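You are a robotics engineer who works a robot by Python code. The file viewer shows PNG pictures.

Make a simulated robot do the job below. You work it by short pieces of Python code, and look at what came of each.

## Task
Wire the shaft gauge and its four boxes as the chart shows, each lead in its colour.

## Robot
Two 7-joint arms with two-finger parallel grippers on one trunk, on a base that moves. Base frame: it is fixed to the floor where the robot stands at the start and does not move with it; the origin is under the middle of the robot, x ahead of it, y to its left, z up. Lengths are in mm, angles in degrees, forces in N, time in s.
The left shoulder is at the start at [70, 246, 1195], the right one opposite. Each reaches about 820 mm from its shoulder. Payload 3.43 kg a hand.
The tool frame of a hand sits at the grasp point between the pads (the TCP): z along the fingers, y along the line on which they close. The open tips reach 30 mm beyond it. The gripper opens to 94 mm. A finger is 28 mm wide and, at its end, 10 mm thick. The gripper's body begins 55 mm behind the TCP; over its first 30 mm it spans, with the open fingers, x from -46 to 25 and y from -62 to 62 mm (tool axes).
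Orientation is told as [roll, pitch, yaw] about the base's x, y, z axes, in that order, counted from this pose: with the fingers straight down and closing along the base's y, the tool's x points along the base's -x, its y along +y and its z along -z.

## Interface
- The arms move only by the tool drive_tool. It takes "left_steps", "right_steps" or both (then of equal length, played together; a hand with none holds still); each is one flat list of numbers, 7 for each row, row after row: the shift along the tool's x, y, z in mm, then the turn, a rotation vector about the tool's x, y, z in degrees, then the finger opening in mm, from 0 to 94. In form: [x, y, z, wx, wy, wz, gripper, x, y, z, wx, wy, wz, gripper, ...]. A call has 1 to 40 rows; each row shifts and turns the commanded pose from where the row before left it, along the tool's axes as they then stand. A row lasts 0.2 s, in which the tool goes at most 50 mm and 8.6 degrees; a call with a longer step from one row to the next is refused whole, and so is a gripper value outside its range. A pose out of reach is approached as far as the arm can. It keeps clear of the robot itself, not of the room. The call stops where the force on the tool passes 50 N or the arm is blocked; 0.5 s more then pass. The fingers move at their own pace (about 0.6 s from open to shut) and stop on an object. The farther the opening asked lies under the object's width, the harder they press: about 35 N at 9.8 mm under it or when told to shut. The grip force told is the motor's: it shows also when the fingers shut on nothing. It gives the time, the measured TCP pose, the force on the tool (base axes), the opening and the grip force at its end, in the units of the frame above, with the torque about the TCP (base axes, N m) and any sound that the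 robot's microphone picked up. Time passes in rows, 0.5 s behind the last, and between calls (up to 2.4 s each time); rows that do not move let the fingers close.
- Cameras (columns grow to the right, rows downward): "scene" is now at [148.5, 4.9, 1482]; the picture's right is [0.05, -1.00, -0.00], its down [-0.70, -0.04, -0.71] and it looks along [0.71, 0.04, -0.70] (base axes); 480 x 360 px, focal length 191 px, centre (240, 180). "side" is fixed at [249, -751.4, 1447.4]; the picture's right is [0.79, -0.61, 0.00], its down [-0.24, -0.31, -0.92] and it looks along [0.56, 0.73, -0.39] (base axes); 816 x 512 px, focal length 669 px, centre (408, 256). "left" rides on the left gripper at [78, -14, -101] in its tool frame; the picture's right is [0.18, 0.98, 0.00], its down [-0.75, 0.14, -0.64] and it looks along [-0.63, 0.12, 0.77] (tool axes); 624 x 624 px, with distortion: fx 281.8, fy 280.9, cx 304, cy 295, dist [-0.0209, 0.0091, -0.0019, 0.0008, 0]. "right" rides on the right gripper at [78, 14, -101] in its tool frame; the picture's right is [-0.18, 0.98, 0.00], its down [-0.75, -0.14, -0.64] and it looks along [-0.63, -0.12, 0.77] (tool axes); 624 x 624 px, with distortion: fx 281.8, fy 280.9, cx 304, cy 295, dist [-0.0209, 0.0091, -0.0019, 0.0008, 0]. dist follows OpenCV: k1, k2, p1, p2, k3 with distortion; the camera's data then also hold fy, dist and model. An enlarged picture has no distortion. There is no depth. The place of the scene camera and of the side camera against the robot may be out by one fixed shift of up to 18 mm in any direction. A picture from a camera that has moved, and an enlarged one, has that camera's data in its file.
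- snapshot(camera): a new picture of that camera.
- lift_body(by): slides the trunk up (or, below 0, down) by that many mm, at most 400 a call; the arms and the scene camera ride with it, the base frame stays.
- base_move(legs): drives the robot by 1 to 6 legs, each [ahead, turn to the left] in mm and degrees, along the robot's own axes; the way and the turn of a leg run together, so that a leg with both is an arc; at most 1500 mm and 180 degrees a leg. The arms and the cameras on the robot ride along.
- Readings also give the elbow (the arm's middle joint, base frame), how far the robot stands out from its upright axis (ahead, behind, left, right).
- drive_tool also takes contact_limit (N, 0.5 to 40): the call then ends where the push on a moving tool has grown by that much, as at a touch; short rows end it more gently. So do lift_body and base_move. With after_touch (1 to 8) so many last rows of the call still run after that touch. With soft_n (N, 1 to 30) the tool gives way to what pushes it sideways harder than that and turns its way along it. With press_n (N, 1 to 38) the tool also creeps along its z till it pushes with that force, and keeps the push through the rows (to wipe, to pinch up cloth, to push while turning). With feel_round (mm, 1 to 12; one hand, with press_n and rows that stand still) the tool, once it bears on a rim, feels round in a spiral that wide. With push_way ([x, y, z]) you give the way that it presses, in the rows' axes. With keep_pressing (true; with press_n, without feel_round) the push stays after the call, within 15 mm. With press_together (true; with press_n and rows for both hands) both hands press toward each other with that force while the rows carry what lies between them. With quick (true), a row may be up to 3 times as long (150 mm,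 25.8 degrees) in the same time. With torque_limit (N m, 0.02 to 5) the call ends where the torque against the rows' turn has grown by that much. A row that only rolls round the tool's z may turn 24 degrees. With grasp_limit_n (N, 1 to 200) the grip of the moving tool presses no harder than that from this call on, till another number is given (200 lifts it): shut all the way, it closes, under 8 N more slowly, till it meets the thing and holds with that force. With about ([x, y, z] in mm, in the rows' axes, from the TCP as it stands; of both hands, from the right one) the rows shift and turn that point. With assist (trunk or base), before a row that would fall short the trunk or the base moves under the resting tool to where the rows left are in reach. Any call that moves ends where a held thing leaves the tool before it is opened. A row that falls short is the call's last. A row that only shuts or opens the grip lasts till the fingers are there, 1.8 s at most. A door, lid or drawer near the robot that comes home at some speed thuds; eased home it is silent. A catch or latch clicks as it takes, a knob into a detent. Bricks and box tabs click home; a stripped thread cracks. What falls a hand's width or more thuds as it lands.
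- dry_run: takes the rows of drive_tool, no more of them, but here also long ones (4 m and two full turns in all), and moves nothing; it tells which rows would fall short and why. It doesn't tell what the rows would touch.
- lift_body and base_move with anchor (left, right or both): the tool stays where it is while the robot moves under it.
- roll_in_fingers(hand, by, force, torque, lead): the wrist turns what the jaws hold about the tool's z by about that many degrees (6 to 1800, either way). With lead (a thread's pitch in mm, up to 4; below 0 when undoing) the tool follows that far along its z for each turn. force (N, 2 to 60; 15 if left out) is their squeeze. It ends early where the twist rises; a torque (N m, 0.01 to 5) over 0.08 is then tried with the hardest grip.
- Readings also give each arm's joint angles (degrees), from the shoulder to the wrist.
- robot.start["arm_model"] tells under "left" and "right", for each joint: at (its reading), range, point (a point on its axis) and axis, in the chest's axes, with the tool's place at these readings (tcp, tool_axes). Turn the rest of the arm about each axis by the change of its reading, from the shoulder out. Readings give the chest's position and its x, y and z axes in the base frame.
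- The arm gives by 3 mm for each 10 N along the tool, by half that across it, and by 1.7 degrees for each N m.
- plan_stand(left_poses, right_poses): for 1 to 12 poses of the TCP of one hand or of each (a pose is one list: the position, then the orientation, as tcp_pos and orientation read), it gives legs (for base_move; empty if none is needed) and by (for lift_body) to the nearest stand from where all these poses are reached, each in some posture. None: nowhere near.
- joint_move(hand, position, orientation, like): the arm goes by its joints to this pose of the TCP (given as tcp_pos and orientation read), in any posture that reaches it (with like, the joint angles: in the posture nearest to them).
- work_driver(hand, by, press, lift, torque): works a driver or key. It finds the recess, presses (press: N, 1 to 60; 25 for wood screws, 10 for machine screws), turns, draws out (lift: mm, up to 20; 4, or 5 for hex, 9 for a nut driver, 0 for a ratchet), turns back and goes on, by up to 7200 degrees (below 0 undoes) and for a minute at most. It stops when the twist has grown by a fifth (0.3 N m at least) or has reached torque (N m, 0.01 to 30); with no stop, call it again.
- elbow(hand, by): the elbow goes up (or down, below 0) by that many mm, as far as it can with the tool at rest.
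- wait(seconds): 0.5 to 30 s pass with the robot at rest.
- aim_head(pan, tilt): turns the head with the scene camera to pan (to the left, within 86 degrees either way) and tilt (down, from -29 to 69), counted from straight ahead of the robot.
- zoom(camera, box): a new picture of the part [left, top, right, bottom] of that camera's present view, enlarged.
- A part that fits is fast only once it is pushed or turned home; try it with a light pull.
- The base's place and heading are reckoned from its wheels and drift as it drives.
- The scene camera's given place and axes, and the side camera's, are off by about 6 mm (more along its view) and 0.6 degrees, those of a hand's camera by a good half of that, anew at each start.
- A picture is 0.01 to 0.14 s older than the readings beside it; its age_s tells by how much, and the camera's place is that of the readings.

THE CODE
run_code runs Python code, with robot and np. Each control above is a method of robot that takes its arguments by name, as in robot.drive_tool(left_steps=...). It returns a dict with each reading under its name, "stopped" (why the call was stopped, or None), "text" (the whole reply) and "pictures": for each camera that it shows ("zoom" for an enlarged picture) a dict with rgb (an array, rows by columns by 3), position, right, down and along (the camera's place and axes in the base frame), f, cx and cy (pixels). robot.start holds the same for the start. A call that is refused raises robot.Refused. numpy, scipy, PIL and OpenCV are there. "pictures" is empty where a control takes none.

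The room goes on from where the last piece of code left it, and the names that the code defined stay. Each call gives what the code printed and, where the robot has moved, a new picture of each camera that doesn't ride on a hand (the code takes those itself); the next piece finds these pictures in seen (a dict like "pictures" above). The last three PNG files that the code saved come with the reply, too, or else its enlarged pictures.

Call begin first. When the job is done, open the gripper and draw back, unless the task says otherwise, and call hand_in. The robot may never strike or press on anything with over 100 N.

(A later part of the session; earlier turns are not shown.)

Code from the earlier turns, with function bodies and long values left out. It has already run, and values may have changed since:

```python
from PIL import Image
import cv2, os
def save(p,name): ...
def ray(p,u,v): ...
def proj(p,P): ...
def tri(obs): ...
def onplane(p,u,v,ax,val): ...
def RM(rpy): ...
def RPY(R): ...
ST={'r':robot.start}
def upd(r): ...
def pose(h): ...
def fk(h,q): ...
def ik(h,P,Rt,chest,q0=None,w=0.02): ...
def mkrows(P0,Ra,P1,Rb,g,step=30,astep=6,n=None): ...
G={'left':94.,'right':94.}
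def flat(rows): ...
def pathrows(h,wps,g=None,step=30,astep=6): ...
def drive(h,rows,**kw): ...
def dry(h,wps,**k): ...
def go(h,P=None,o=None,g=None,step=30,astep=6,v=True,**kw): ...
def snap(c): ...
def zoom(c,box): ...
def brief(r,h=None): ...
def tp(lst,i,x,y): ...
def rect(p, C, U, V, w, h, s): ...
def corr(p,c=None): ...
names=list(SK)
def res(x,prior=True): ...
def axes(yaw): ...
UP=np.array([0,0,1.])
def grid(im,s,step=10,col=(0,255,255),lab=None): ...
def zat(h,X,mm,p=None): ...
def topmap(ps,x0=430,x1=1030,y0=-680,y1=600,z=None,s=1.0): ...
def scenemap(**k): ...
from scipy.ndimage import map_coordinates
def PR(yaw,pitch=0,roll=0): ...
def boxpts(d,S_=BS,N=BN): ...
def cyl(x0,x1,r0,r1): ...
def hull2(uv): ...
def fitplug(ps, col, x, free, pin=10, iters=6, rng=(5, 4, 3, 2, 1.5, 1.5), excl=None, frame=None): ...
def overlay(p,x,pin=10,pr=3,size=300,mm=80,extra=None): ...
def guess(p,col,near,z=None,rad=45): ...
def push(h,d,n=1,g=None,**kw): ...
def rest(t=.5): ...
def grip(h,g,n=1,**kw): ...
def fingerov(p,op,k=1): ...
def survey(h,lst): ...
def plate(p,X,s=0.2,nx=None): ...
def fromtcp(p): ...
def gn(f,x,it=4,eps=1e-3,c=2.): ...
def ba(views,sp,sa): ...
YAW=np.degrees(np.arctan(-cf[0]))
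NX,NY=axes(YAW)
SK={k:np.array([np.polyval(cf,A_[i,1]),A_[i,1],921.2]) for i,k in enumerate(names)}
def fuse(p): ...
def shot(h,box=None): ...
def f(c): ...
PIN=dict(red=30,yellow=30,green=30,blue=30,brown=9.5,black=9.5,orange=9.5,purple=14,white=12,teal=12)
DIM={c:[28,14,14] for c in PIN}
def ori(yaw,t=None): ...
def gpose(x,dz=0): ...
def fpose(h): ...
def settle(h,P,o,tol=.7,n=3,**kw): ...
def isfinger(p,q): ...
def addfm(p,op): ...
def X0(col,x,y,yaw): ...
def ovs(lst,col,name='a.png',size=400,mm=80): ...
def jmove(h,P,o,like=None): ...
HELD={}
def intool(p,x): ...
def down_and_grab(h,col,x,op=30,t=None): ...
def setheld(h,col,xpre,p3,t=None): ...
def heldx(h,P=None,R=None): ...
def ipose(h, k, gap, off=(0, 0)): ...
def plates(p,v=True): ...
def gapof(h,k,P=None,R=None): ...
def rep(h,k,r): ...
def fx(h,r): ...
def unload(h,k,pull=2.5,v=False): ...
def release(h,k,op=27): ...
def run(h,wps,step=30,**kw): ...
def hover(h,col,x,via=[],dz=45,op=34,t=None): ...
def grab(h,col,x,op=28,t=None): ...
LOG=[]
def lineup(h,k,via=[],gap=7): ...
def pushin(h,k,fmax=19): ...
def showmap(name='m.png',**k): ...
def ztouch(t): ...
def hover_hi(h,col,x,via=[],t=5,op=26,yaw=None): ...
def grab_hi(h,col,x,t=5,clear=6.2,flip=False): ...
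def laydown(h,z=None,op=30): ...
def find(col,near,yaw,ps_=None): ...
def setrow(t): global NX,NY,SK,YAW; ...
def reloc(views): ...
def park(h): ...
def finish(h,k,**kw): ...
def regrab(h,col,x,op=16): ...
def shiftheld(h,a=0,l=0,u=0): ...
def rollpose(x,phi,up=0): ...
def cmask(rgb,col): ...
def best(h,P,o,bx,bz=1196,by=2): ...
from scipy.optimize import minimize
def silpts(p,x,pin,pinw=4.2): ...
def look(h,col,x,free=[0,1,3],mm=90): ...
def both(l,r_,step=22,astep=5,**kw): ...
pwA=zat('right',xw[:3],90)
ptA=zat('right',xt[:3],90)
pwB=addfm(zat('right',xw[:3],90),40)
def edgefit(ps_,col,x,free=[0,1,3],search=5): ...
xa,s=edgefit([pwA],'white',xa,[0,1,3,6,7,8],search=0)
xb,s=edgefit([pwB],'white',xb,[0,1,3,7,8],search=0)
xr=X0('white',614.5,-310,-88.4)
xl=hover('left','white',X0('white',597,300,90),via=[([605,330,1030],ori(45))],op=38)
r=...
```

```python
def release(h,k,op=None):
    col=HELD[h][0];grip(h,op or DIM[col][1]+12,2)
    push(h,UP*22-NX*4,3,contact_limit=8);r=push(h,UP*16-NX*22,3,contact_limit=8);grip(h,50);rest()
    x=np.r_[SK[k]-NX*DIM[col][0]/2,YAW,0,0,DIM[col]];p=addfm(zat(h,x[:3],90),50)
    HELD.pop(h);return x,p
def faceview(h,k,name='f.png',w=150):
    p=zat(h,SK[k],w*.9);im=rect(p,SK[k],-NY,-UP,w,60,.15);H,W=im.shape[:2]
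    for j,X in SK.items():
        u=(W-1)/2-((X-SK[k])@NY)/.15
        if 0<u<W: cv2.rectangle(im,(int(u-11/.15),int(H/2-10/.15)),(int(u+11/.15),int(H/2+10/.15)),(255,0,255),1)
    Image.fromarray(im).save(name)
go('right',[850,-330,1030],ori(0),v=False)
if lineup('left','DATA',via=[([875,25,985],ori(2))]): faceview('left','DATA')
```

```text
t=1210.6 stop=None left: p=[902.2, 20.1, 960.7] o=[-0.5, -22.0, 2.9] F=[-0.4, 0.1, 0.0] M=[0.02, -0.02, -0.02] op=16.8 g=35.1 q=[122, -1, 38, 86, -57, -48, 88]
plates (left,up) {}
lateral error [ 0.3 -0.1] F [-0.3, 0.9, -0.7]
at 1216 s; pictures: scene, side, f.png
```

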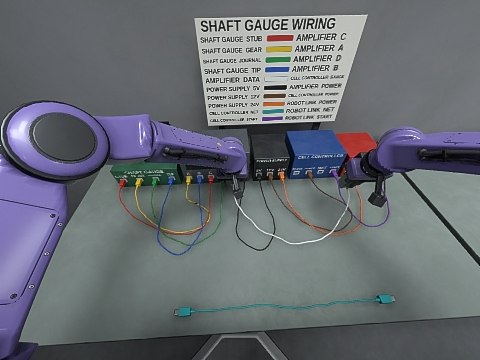

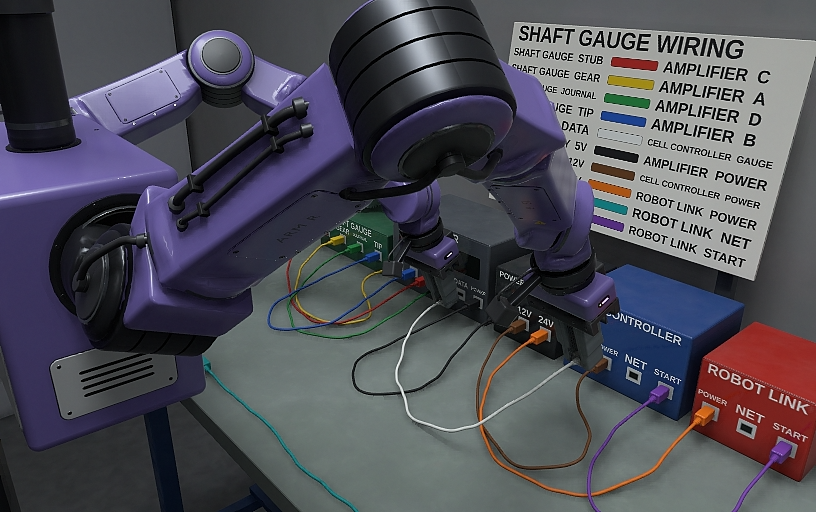

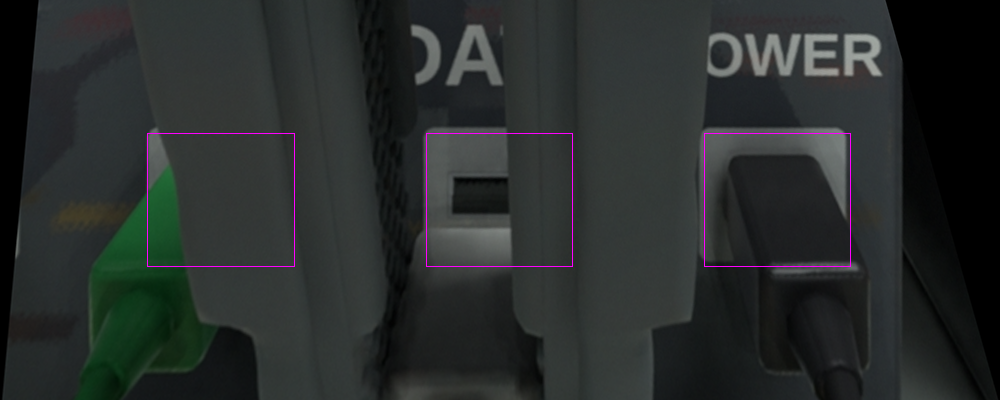

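```python
ST['fix']=np.array([0,.5]);ok=False
if pushin('left','DATA'): finish('left','DATA');park('left');ok=True
if ok and lineup('right','GAUGE',via=[([880,-235,1000],ori(2))]): faceview('right','GAUGE')
```

```text
[-12.0 F0][-9.8 F-1][-9.6 F-1][-8.2 F0][-7.8 F1][-7.3 F3][-6.8 F6][-5.6 F7][-5.9 F9][-0.5 F8 snap][0.1 F8][0.3 F12][0.4 F14][-0.3 F18]
t 1228.1 face [-0.3 -0.3 -0.7] F [-17.6   1.3   2. ] op 16.8 stop  {}
pull [ 3.7 -2.5  2.7] face [-1.3 -0.4  0.2]
t 1231.8 face [-1.4 -0.4  0.2] F [-0.  -2.1  2. ] op 16.8 stop  {}
t=1241.5 stop=None left: p=[823.9, 420.3, 1075.6] o=[-0.4, -11.8, 0.3] F=[0.5, -0.2, 0.2] M=[-0.01, 0.02, 0.01] op=49.7 g=0.0 q=[162, 62, 13, 104, -47, -78, 42]
t=1243.6 stop=None right: p=[913.9, -226.6, 958.5] o=[0.5, -21.8, 2.9] F=[-0.9, 1.0, -0.7] M=[0.03, 0.03, -0.02] op=16.9 g=34.1 q=[130, 27, 24, 99, -63, -36, 59]
plates (left,up) {'CNET': [0.4, 0.3]}
lateral error [-0.4 -0. ] F [0.2, 0.1, -0.8]
at 1248 s; pictures: scene, side, a.png, f.png
```

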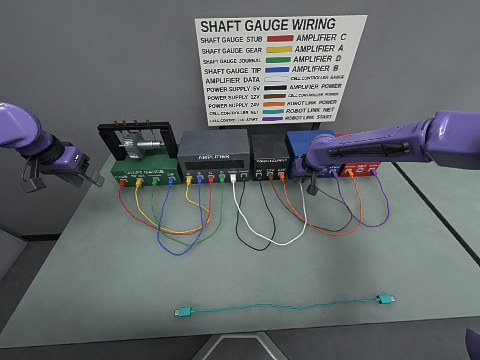

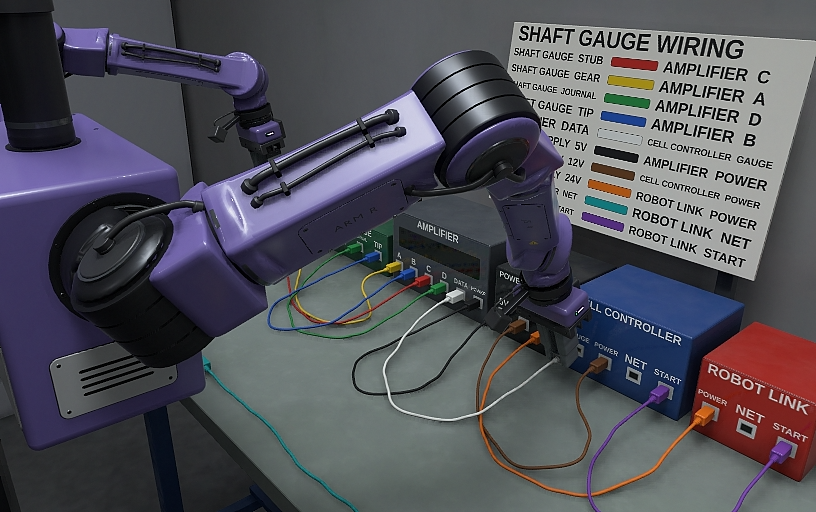

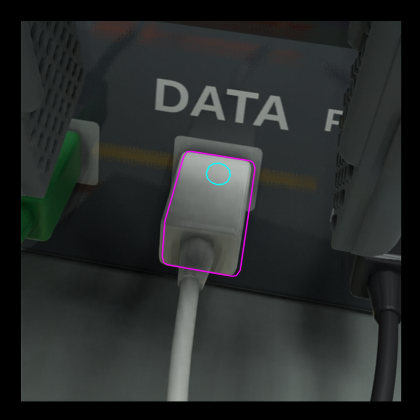

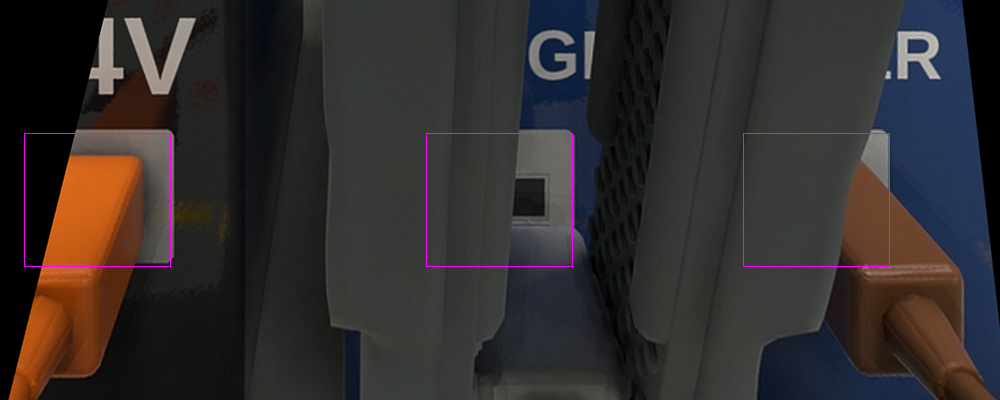

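```python
if pushin('right','GAUGE'):
    finish('right','GAUGE');os.replace('a.png','l.png');park('right');ps=showmap()
    xt=find('teal',(572,-375),-87)
    r=upd(robot.base_move(legs=[[-215,0]]));print(r['stopped'],r['robot x, y, heading'])
    xt=hover('right','teal',xt,via=[([580,-380,1020],ori(-45))],op=38)
```

```text
[-11.9 F-0][-8.5 F-0][-7.1 F-0][-6.8 F-1][-6.6 F2][-4.0 F5][-3.6 F6][-2.5 F7][-2.5 F10][0.9 F7][3.4 F11 snap][3.5 F12][3.6 F18]
t 1259.4 face [ 3.6 -0.9  0.6] F [-17.9  -1.1   1.8] op 16.9 stop  {}
pull [ 3.8 -0.9  2.2] face [ 3.5 -1.   0.5]
t 1262.6 face [ 3.5 -1.1  0.5] F [ 0.6 -0.7  2.3] op 16.9 stop  {}
t=1270.8 stop=None right: p=[821.9, -421.9, 1077.6] o=[0.4, -12.0, 0.0] F=[-0.7, -0.4, 0.3] M=[-0.01, -0.01, -0.03] op=49.9 g=0.0 q=[167, 55, 3, 104, -42, -71, 35]
found teal [ 571.95 -372.47]
None [101.4, -0.6, 0.2]
t=1276.6 stop=None right: p=[567.7, -357.3, 959.0] o=[0.3, -22.2, -87.0] F=[-0.9, 1.0, -0.3] M=[0.0, 0.01, -0.02] op=38.0 g=0.1 q=[144, 9, -2, 113, -40, -43, 134]
fit teal [ 572.09 -372.81  888.2   -87.87    0.      0.  ] 0.24 68
every row is in reach
at 1277 s; pictures: scene, side, l.png, m.png, a.png
```

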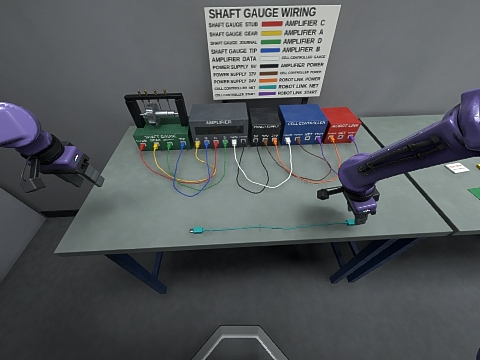

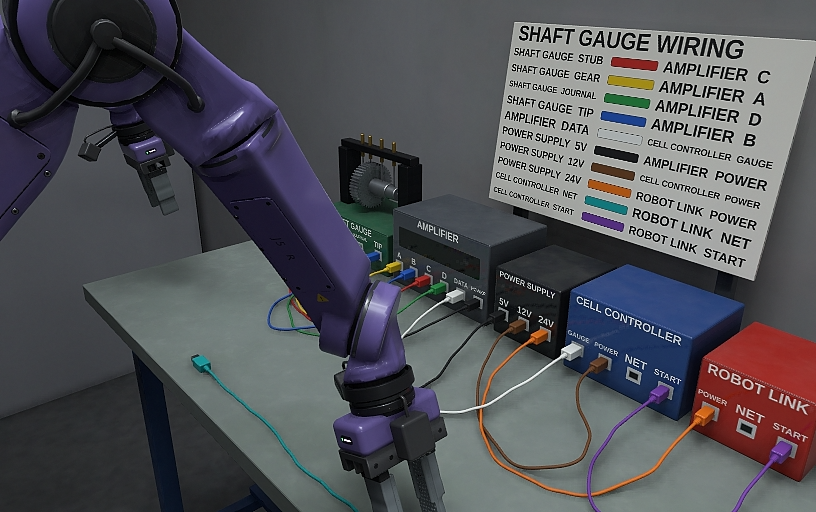

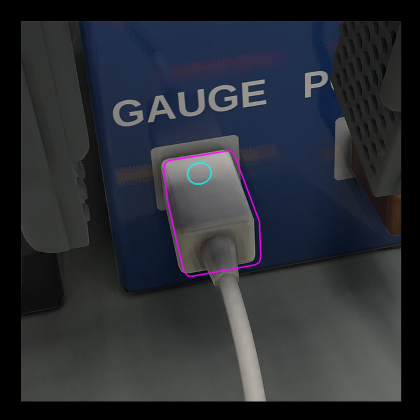

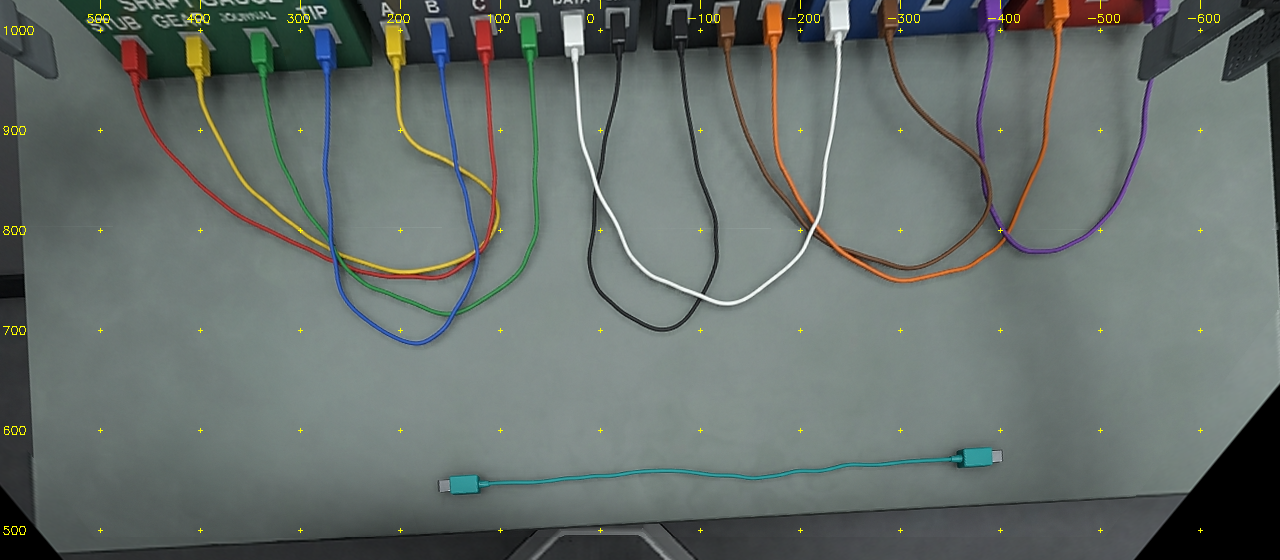

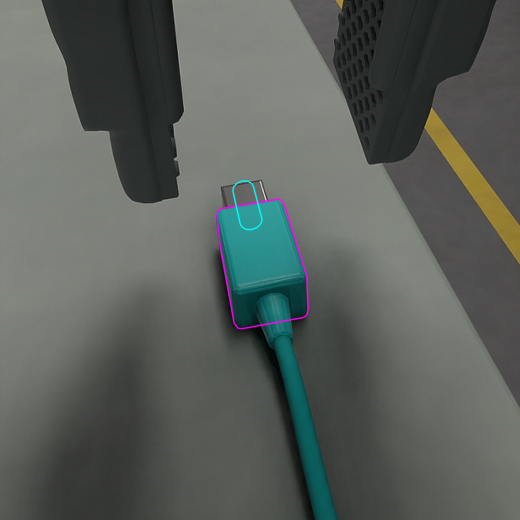

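```python
if grab('right','teal',xt,op=32):
    os.replace('a.png','g.png')
    r=run('right',[([660,-580,950],ori(-70)),([660,-540,1010],ori(-10))],step=16)
    if r and not r['stopped']:
        r=upd(robot.base_move(legs=[[110,0]]));r=upd(robot.base_move(legs=[[110,0]]));print(r['stopped'],r['robot x, y, heading'])
        vs=[]
        for P,o in [([880,-545,1005],ori(0)),([880,-420,1005],ori(0)),([880,-390,1000],ori(5)),([885,-410,1000],ori(-5))]:
            run('right',[(P,o)]);rest();vs.append(shot('right'))
        for p in vs: plates(p)
        reloc(vs)
        for p in vs: plates(p)
```

```text
fit teal [ 571.78 -373.23  888.2   -87.72    0.      0.  ] 0.31 61
touch [571.2, -357.9, 913.6] [-0.4, -0.7, 0.3] True
grip 16.8 32.2
held ahead/left/up [ 15.19   0.   -24.7 ]
t=1295.0 stop=None right: p=[661.3, -540.0, 1009.3] o=[0.1, -21.8, -10.2] F=[0.0, 0.0, 0.4] M=[0.01, -0.03, 0.02] op=16.9 g=31.8 q=[147, 63, 9, 84, -53, -55, 26]
None [327.9, 5.4, 0.2]
t=1299.9 stop=None right: p=[880.9, -544.6, 1002.7] o=[0.1, -21.9, 0.0] F=[0.7, 0.0, -0.1] M=[0.03, -0.02, -0.01] op=16.9 g=32.3 q=[146, 67, 13, 82, -51, -57, 13]
t=1302.0 stop=None right: p=[877.2, -421.1, 1006.3] o=[0.1, -21.9, 0.0] F=[0.3, -0.1, -0.6] M=[0.01, -0.03, 0.01] op=16.8 g=32.7 q=[149, 56, 10, 101, -60, -49, 35]
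t=1303.5 stop=None right: p=[880.8, -389.1, 997.9] o=[0.0, -22.1, 4.9] F=[-0.1, 0.3, -0.6] M=[0.0, 0.01, -0.01] op=16.8 g=32.5 q=[146, 54, 13, 103, -61, -46, 34]
t=1304.9 stop=None right: p=[886.9, -409.4, 999.8] o=[0.1, -22.0, -4.9] F=[0.3, -0.6, 0.1] M=[0.03, 0.06, 0.02] op=16.8 g=32.4 q=[147, 51, 10, 101, -60, -46, 42]
plates (left,up) {'RNET': [0.9, 1.0]}
plates (left,up) {'CNET': [1.0, 0.6]}
plates (left,up) {'CNET': [1.2, -0.3], 'RNET': [1.7, -0.5]}
plates (left,up) {'CNET': [0.7, 0.8]}
row [ 0.8   7.24  0.37 -0.01] sd [1.85 0.3  0.26 0.34] n 5 rms px 0.4056746012370411
plates (left,up) {'RNET': [-0.1, 0.7]}
plates (left,up) {'CNET': [0.1, 0.3]}
plates (left,up) {'CNET': [0.2, -0.7], 'RNET': [-0.1, -0.8]}
plates (left,up) {'CNET': [-0.2, 0.4]}
at 1305 s; pictures: scene, side, g.png
```

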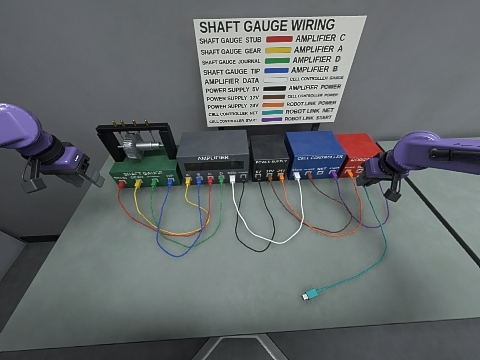

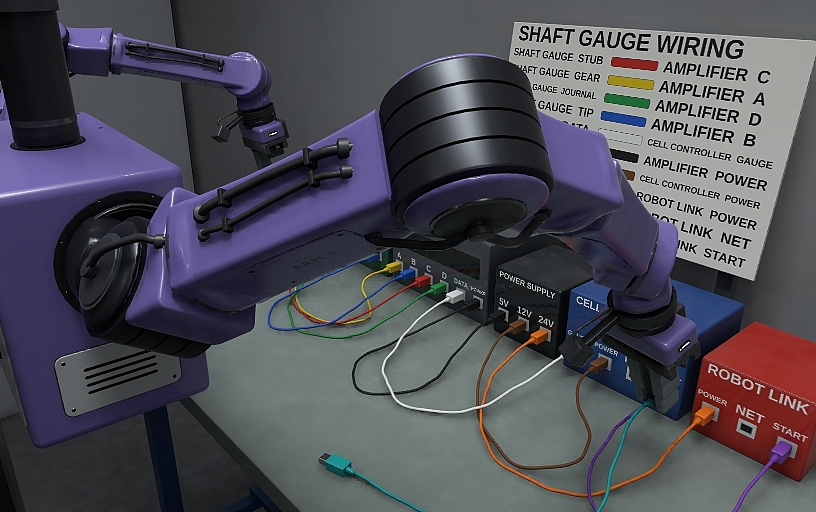

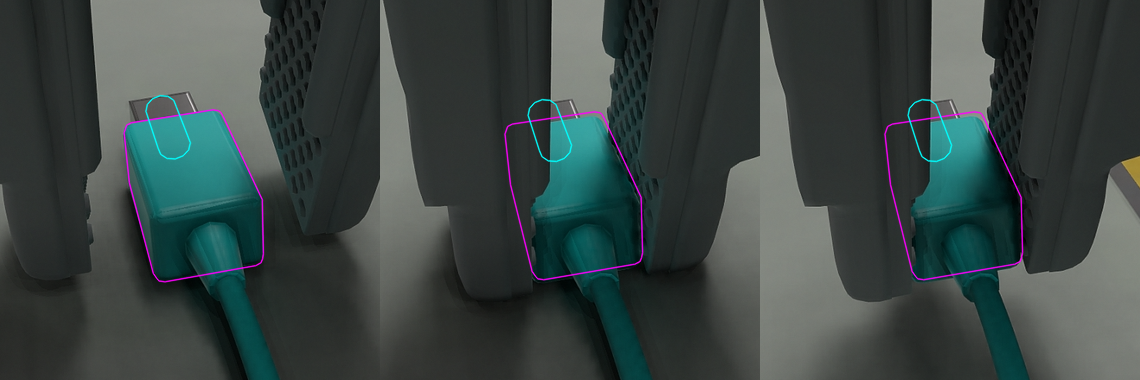

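```python
if lineup('right','RNET',via=[([890,-472,990],ori(3))]):
    faceview('right','RNET')
    if pushin('right','RNET'): finish('right','RNET');park('right');ps=showmap()
```

```text
t=1307.1 stop=None right: p=[922.3, -477.0, 961.2] o=[-0.1, -22.2, 2.8] F=[1.3, -0.6, 0.2] M=[0.03, 0.03, -0.03] op=16.8 g=32.0 q=[130, 56, 20, 82, -50, -46, 14]
plates (left,up) {'CNET': [-1.5, 0.8]}
lateral error [ 0.7 -0.5] F [0.2, -0.3, -1.0]
[-14.3 F-0][-12.7 F1][-9.6 F1][-8.5 F-0][-6.1 F4][-4.3 F4][-3.6 F4][-1.7 F7][-1.3 F10][1.6 F8 snap][2.7 F10][2.8 F11][2.8 F17]
t 1324.5 face [ 2.8 -0.4 -1.4] F [-16.9   2.4   1.4] op 16.8 stop  {}
pull [ 2.4 -1.   2.6] face [ 3.5 -0.9 -0. ]
t 1327.9 face [ 3.5 -0.9 -0. ] F [ 1.6 -0.2  1.8] op 16.8 stop  {}
t=1335.7 stop=None right: p=[827.7, -419.5, 1077.4] o=[0.1, -12.0, 0.2] F=[-0.3, -0.1, -0.5] M=[-0.02, -0.01, -0.01] op=49.8 g=0.0 q=[166, 57, 6, 105, -44, -73, 38]
at 1336 s; pictures: scene, side, f.png, a.png, m.png
```

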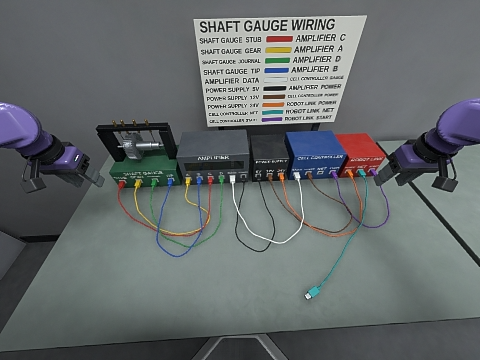

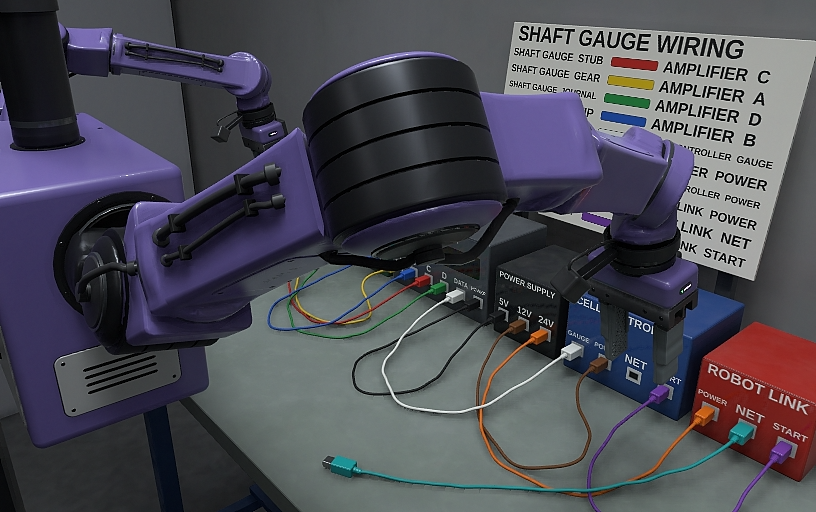

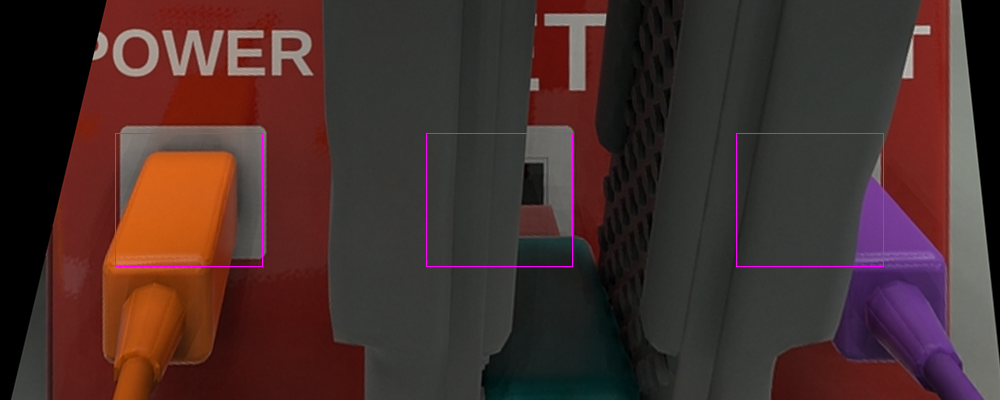

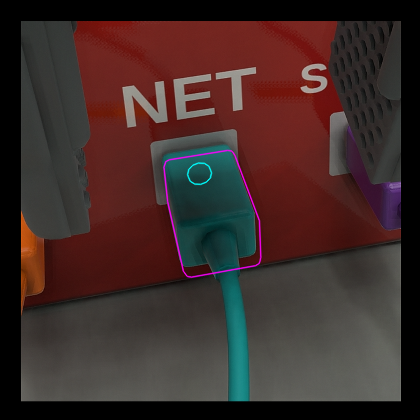

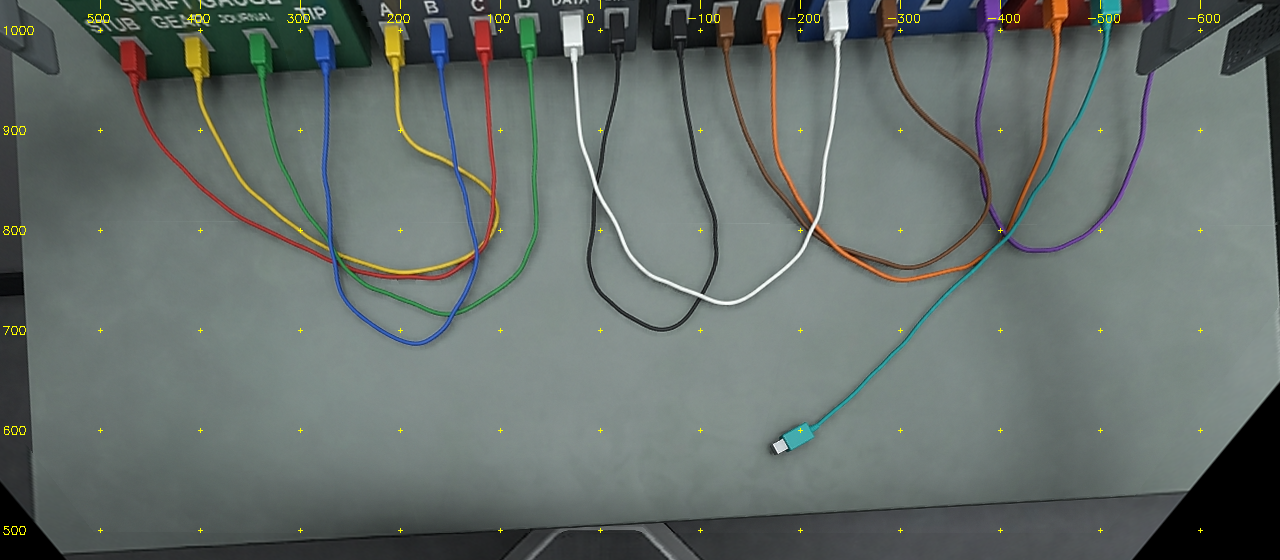

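```python
t_=ST['row'].copy();t_[0]+=2.3;setrow(t_)
xt=find('teal',(593,-198),120)
r=upd(robot.base_move(legs=[[-120,0]]));print(r['stopped'],r['robot x, y, heading'])
xt=hover('right','teal',xt,via=[([660,-300,1050],ori(50)),([630,-230,1020],ori(110))],op=38)
if xt is not None: os.replace('a.png','h.png');print(grab('right','teal',xt,op=32))
```

```text
found teal [ 593.42 -198.  ]
None [213.3, 2.8, 0.2]
t=1342.8 stop=None right: p=[600.1, -210.1, 958.1] o=[0.0, -21.8, 119.9] F=[0.2, 0.3, -0.7] M=[0.0, 0.01, 0.01] op=37.7 g=0.0 q=[128, 62, 37, 121, -41, -70, -61]
fit teal [ 590.76 -196.04  888.2   118.06    0.      0.  ] 0.2 66
every row is in reach
fit teal [ 592.15 -197.24  888.2   117.87    0.      0.  ] 0.16 61
fit teal [ 590.8 -195.9  888.2  118.3    0.     0. ] 0.1 61
touch [599.5, -208.1, 913.0] [-0.9, 0.0, 1.0] True
grip 16.8 35.3
held ahead/left/up [ 15.47   0.   -24.7 ]
True
at 1358 s; pictures: scene, side, h.png, a.png
```

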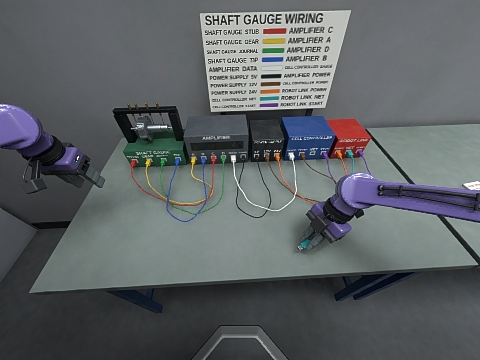

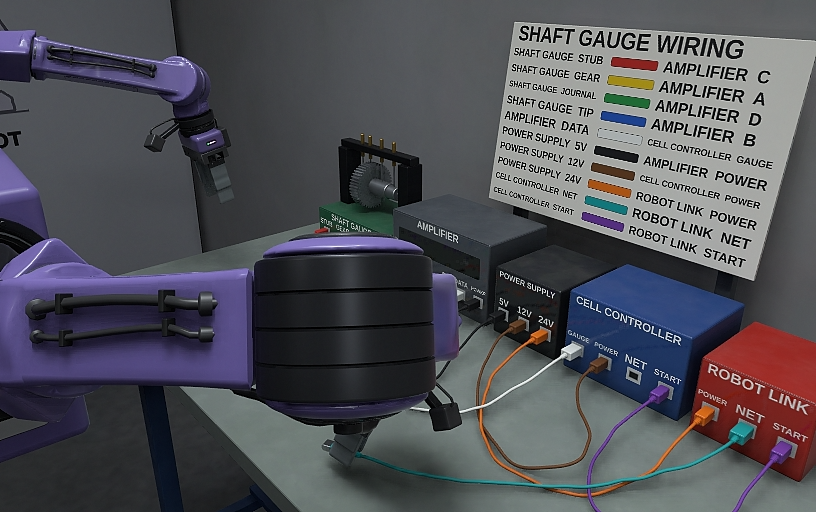

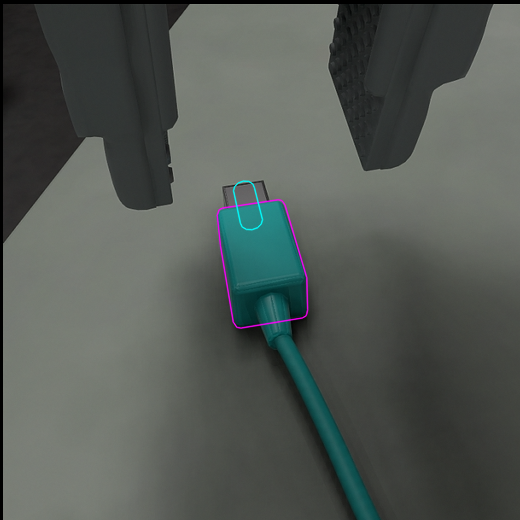

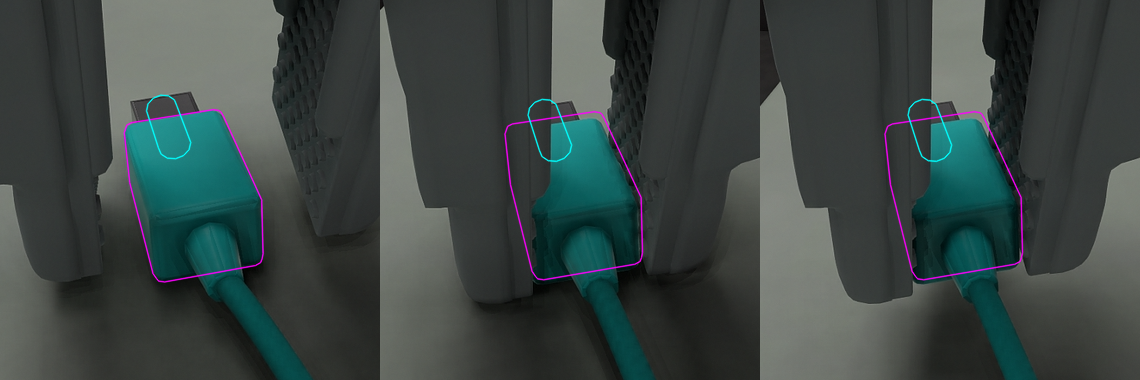

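```python
shiftheld('right',-1,0,-.3)
r=run('right',[([700,-275,985],ori(100)),([770,-300,1030],ori(5))],step=18)
if r and not r['stopped']:
    r=upd(robot.base_move(legs=[[105,0]]));print(r['stopped'],r['robot x, y, heading'])
    vs=[]
    for P,o in [([880,-255,1005],ori(0)),([880,-385,1005],ori(3)),([890,-378,995],ori(0))]:
        run('right',[(P,o)]);rest();vs.append(shot('right'))
    for p in vs: plates(p)
    reloc(vs)
    for p in vs: plates(p)
    if lineup('right','CNET',via=[([890,-318,990],ori(3))]): faceview('right','CNET')
```

```text
t=1363.7 stop=None right: p=[771.9, -299.6, 1029.5] o=[0.4, -21.7, 5.0] F=[0.7, -0.6, 0.9] M=[0.02, -0.01, 0.01] op=16.8 g=35.0 q=[147, 39, 16, 106, -53, -42, 42]
None [315.1, -0.3, 0.0]
t=1366.5 stop=None right: p=[883.4, -254.1, 1004.9] o=[0.1, -22.3, 0.2] F=[0.1, -0.1, 0.0] M=[-0.01, -0.01, -0.02] op=16.8 g=35.5 q=[142, 26, 16, 106, -56, -35, 55]
t=1368.9 stop=None right: p=[881.6, -386.6, 1004.9] o=[-0.3, -21.8, 3.1] F=[-0.3, 0.1, 0.2] M=[0.01, 0.02, 0.0] op=16.8 g=35.3 q=[145, 48, 11, 100, -54, -43, 32]
t=1370.1 stop=None right: p=[890.7, -379.1, 995.2] o=[0.2, -21.7, -0.2] F=[0.5, 0.3, -0.7] M=[0.0, 0.04, 0.0] op=16.8 g=35.2 q=[142, 44, 11, 99, -54, -40, 36]
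plates (left,up) {}
plates (left,up) {'CNET': [0.9, -1.0]}
plates (left,up) {'CNET': [0.4, 0.3]}
row [2.59 7.73 0.37 0.01] sd [2.35 0.43 0.39 0.4 ] n 2 rms px 0.4429661663763194
plates (left,up) {}
plates (left,up) {'CNET': [0.2, -0.7]}
plates (left,up) {'CNET': [-0.2, 0.6]}
t=1372.2 stop=None right: p=[916.6, -319.0, 958.0] o=[0.1, -22.3, 3.1] F=[0.1, 0.0, 0.8] M=[0.04, -0.01, -0.01] op=16.8 g=34.9 q=[131, 35, 17, 94, -56, -34, 39]
plates (left,up) {}
lateral error [1.6 0.7] F [0.2, 0.5, 0.3]
at 1378 s; pictures: scene, side, f.png
```

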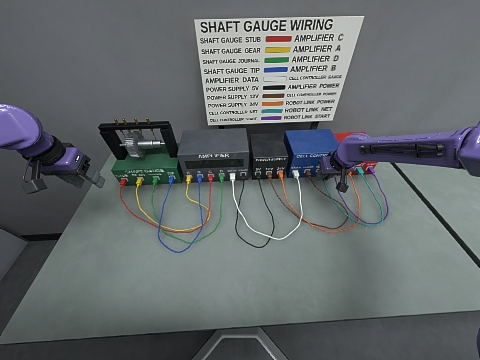

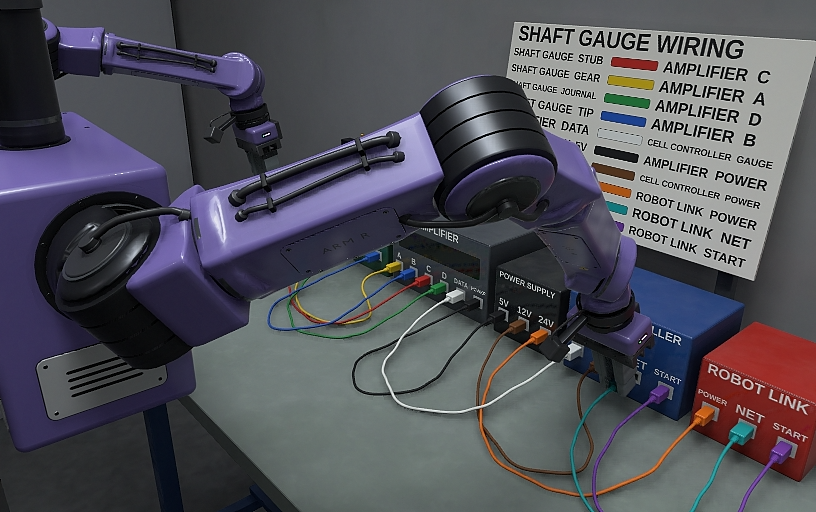

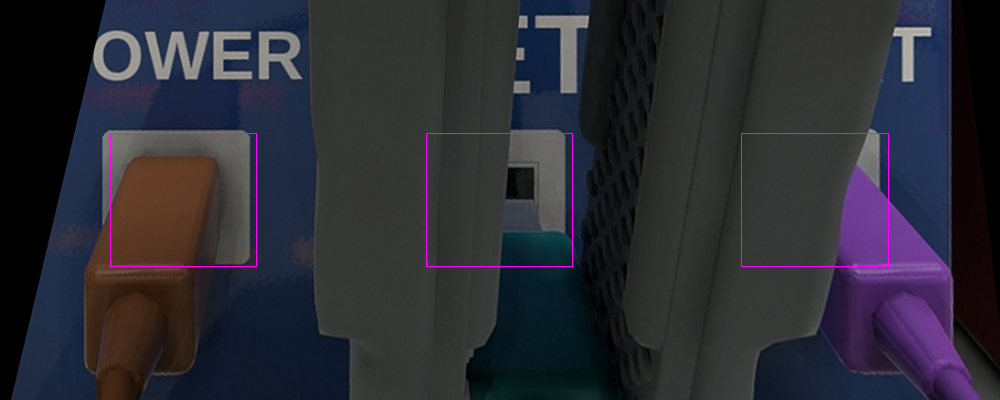

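```python
ST['fix']=np.array([-.4,-.3])
if pushin('right','CNET'): finish('right','CNET');park('right');ps=showmap()
for l in LOG: print(l[:3],l[4])
```

```text
[-15.7 F0][-14.3 F-0][-10.6 F1][-10.5 F2][-8.9 F4][-5.7 F7][-4.9 F9][-3.9 F10][-1.5 F9 snap][-1.0 F11][-0.9 F14][-0.9 F19]
t 1388.2 face [-0.9 -1.5  2.3] F [-19.3   0.6  -0.1] op 16.8 stop  {}
pull [ 3.3 -2.   0.6] face [-1.  -1.5  2.3]
t 1392.0 face [-1.  -1.6  2.3] F [ 1.  -0.4 -1.4] op 16.8 stop  {}
t=1400.3 stop=None right: p=[816.1, -420.4, 1080.5] o=[-0.3, -12.0, 0.2] F=[0.2, 0.1, 0.1] M=[-0.02, -0.04, -0.01] op=49.8 g=0.1 q=[166, 51, 2, 104, -40, -68, 33]
('left', 'STUB', 'red') True
('left', 'JOURNAL', 'green') True
('left', 'TIP', 'blue') True
('right', 'RPOW', 'orange') True
('left', 'A', 'yellow') True
('left', 'C', 'red') True
('left', 'D', 'green') True
('left', 'B', 'blue') True
('right', 'CPOW', 'brown') True
('right', '24V', 'orange') True
('right', '12V', 'brown') True
('right', 'CSTART', 'purple') True
('right', 'RSTART', 'purple') True
('left', 'APOW', 'black') True
('right', '5V', 'black') True
('left', 'DATA', 'white') True
('right', 'GAUGE', 'white') True
('right', 'RNET', 'teal') True
('right', 'CNET', 'teal') True
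at 1400 s; pictures: scene, side, a.png, m.png
```

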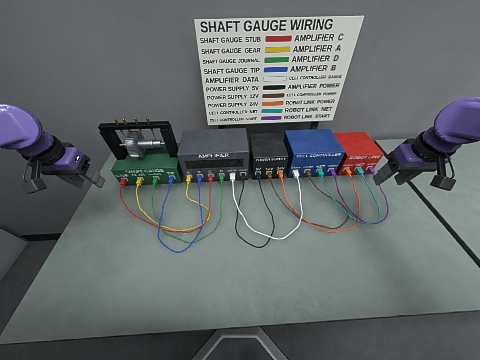

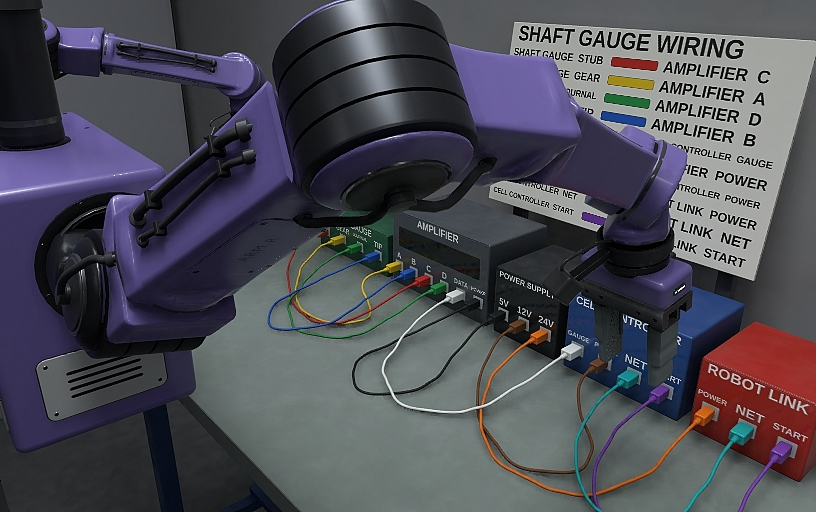

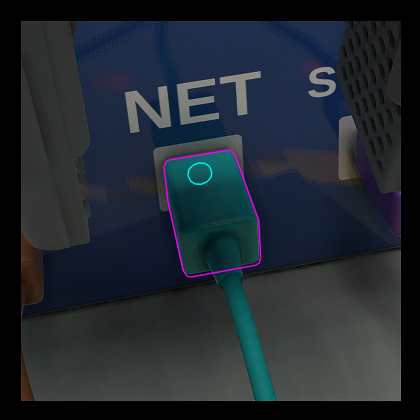

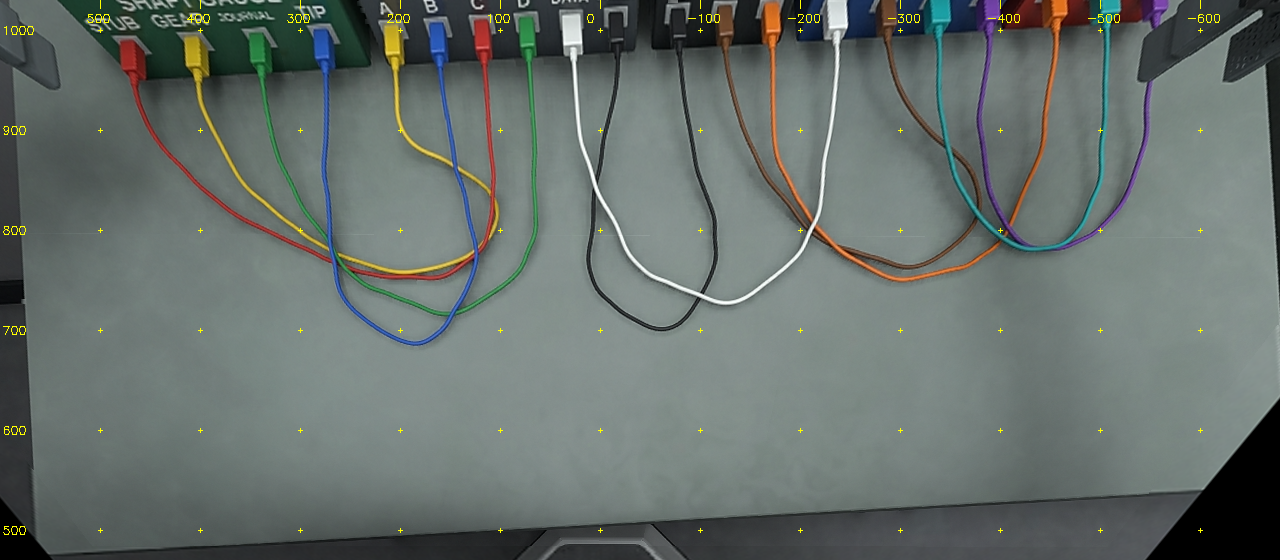

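```python
tiles={}
for h,groups in (('left',[['STUB','GEAR'],['JOURNAL','TIP'],['A','B','C'],['D','DATA','APOW']]),('right',[['RPOW','RNET','RSTART'],['CNET','CSTART'],['GAUGE','CPOW'],['5V','12V','24V']])):
    G[h]=94
    for g_ in groups:
        c=np.mean([SK[k] for k in g_],0);r=run(h,[(c-NX*55+UP*105,ori(YAW,-2) if False else ori(YAW,3))]);rest();p=shot(h)
        for k in g_:
            z=zat(h,SK[k]-NX*8+UP*5,60,p);x=np.r_[SK[k]-NX*8+UP*6,YAW,0,0,28,14,14]
            cc=proj(z,x[:3]);sc=z['f']/((x[:3]-z['position'])@z['along']);kk=240/(56*sc)
            M=np.array([[-kk,0,120+kk*cc[0]],[0,-kk,120+kk*cc[1]]]);im=cv2.warpAffine(z['rgb'],M,(240,240),flags=cv2.INTER_AREA)
            im=(255*(im/255.)**.75).astype(np.uint8);cv2.putText(im,k,(4,234),0,.5,(255,255,0),1);tiles[k]=im
    park(h)
T=[tiles[k] for k in names];Image.fromarray(np.vstack([np.hstack(T[i:i+5]) for i in range(0,20,5)])).save('a.png')
```

```text
t=1401.7 stop=None left: p=[902.5, 405.8, 1026.6] o=[-0.1, -3.0, 2.9] F=[0.2, -0.3, -0.1] M=[0.02, 0.02, -0.01] op=93.8 g=0.0 q=[130, 42, 26, 75, -30, -78, 34]
t=1403.8 stop=None left: p=[908.8, 281.4, 1027.5] o=[0.0, -3.1, 3.1] F=[-0.5, -0.5, 0.2] M=[0.0, -0.01, 0.03] op=93.8 g=0.1 q=[129, 30, 30, 81, -29, -73, 47]
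t=1405.9 stop=None left: p=[917.1, 146.6, 1024.2] o=[0.0, -3.1, 3.1] F=[-0.4, -0.2, -0.4] M=[-0.01, 0.04, 0.0] op=93.8 g=0.1 q=[124, 14, 37, 75, -24, -73, 58]
t=1408.0 stop=None left: p=[925.8, 24.4, 1026.8] o=[0.0, -3.1, 3.1] F=[-0.3, 0.1, 0.1] M=[-0.01, 0.01, 0.0] op=93.8 g=0.1 q=[117, -4, 42, 58, -17, -80, 66]
t=1413.0 stop=None left: p=[813.7, 419.0, 1079.2] o=[-0.2, -11.9, 0.1] F=[0.2, -0.5, -0.2] M=[0.04, 0.02, 0.03] op=93.8 g=0.1 q=[164, 58, 8, 105, -45, -74, 39]
t=1414.9 stop=None right: p=[950.4, -474.8, 1025.1] o=[0.4, -2.4, 2.7] F=[0.0, -0.3, -0.1] M=[-0.01, 0.0, -0.02] op=94.2 g=0.1 q=[115, 35, 26, 44, -13, -87, 12]
t=1416.9 stop=None right: p=[943.2, -341.4, 1026.4] o=[-0.1, -3.2, 3.0] F=[-0.2, -0.4, -0.8] M=[0.0, 0.0, -0.01] op=94.2 g=0.2 q=[124, 29, 25, 66, -20, -76, 28]
t=1418.7 stop=None right: p=[938.0, -247.4, 1025.9] o=[-0.1, -3.2, 3.0] F=[0.7, -0.7, -0.2] M=[-0.01, -0.01, -0.02] op=94.2 g=0.1 q=[126, 20, 26, 72, -18, -72, 36]
t=1420.9 stop=None right: p=[931.5, -121.5, 1026.9] o=[-0.2, -2.7, 3.4] F=[0.6, -0.4, -1.0] M=[0.03, 0.02, 0.01] op=94.2 g=0.0 q=[124, 7, 32, 69, -14, -73, 47]
t=1425.6 stop=None right: p=[814.0, -419.7, 1079.4] o=[-0.3, -11.8, 0.0] F=[-0.6, -0.8, 0.4] M=[0.03, 0.04, -0.01] op=94.2 g=0.0 q=[166, 47, -1, 105, -36, -64, 29]
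at 1426 s; pictures: scene, side, a.png
```

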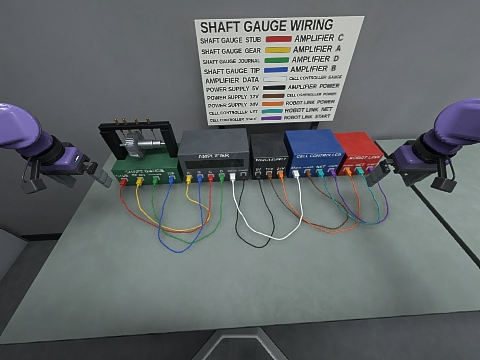

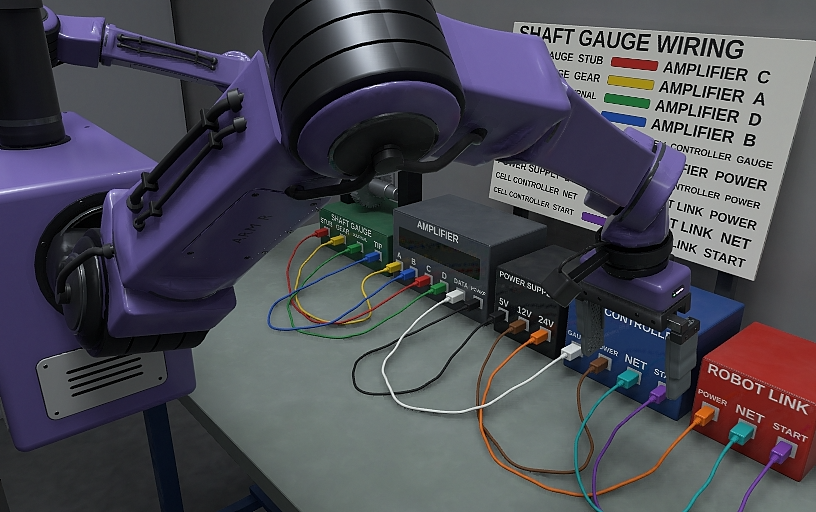

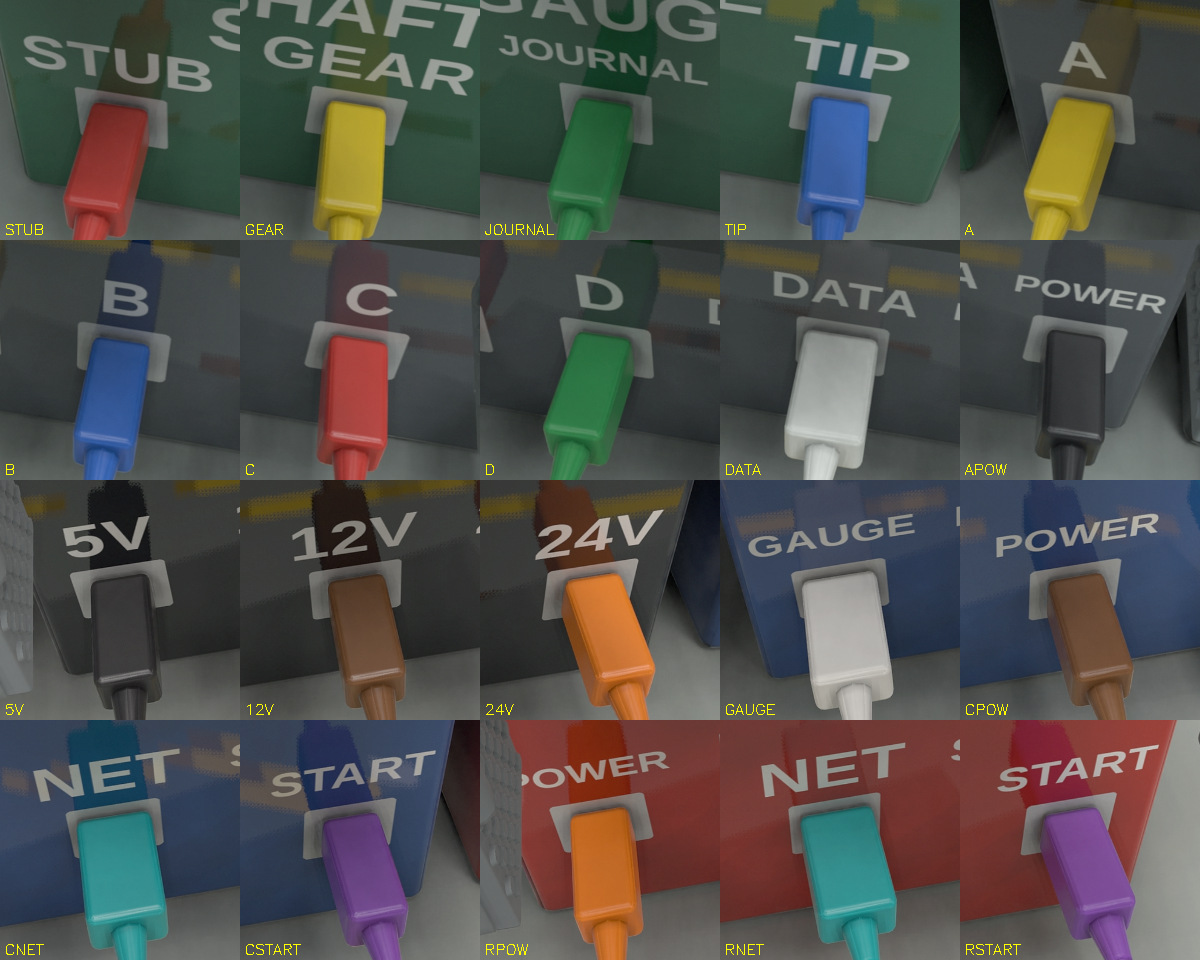

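```python
r=upd(robot.base_move(legs=[[-300,0]]));print(r['stopped'],r['robot x, y, heading'])
r=rest(3);brief(r)
p=shot('side',[260,10,816,512]);save(p,'a.png')
```

```text
None [9.8, -0.0, 0.3]
t=1431.1 stop=None left: p=[505.2, 418.1, 1080.0] o=[-0.1, -11.8, 0.4] F=[0.2, -0.2, 0.1] M=[-0.02, 0.01, 0.01] op=93.8 g=0.1 q=[164, 58, 8, 105, -45, -73, 39] right: p=[506.9, -420.4, 1080.0] o=[-0.2, -11.8, 0.2] F=[0.9, 0.5, -0.2] M=[0.02, 0.0, 0.05] op=94.2 g=0.0 q=[166, 47, -1, 105, -36, -63, 29]
 extra {'left_mean force': [0.01, -0.14, 0.03], 'right_mean force': [-0.19, 0.03, 0.18]}
at 1431 s; pictures: scene, side, a.png
```

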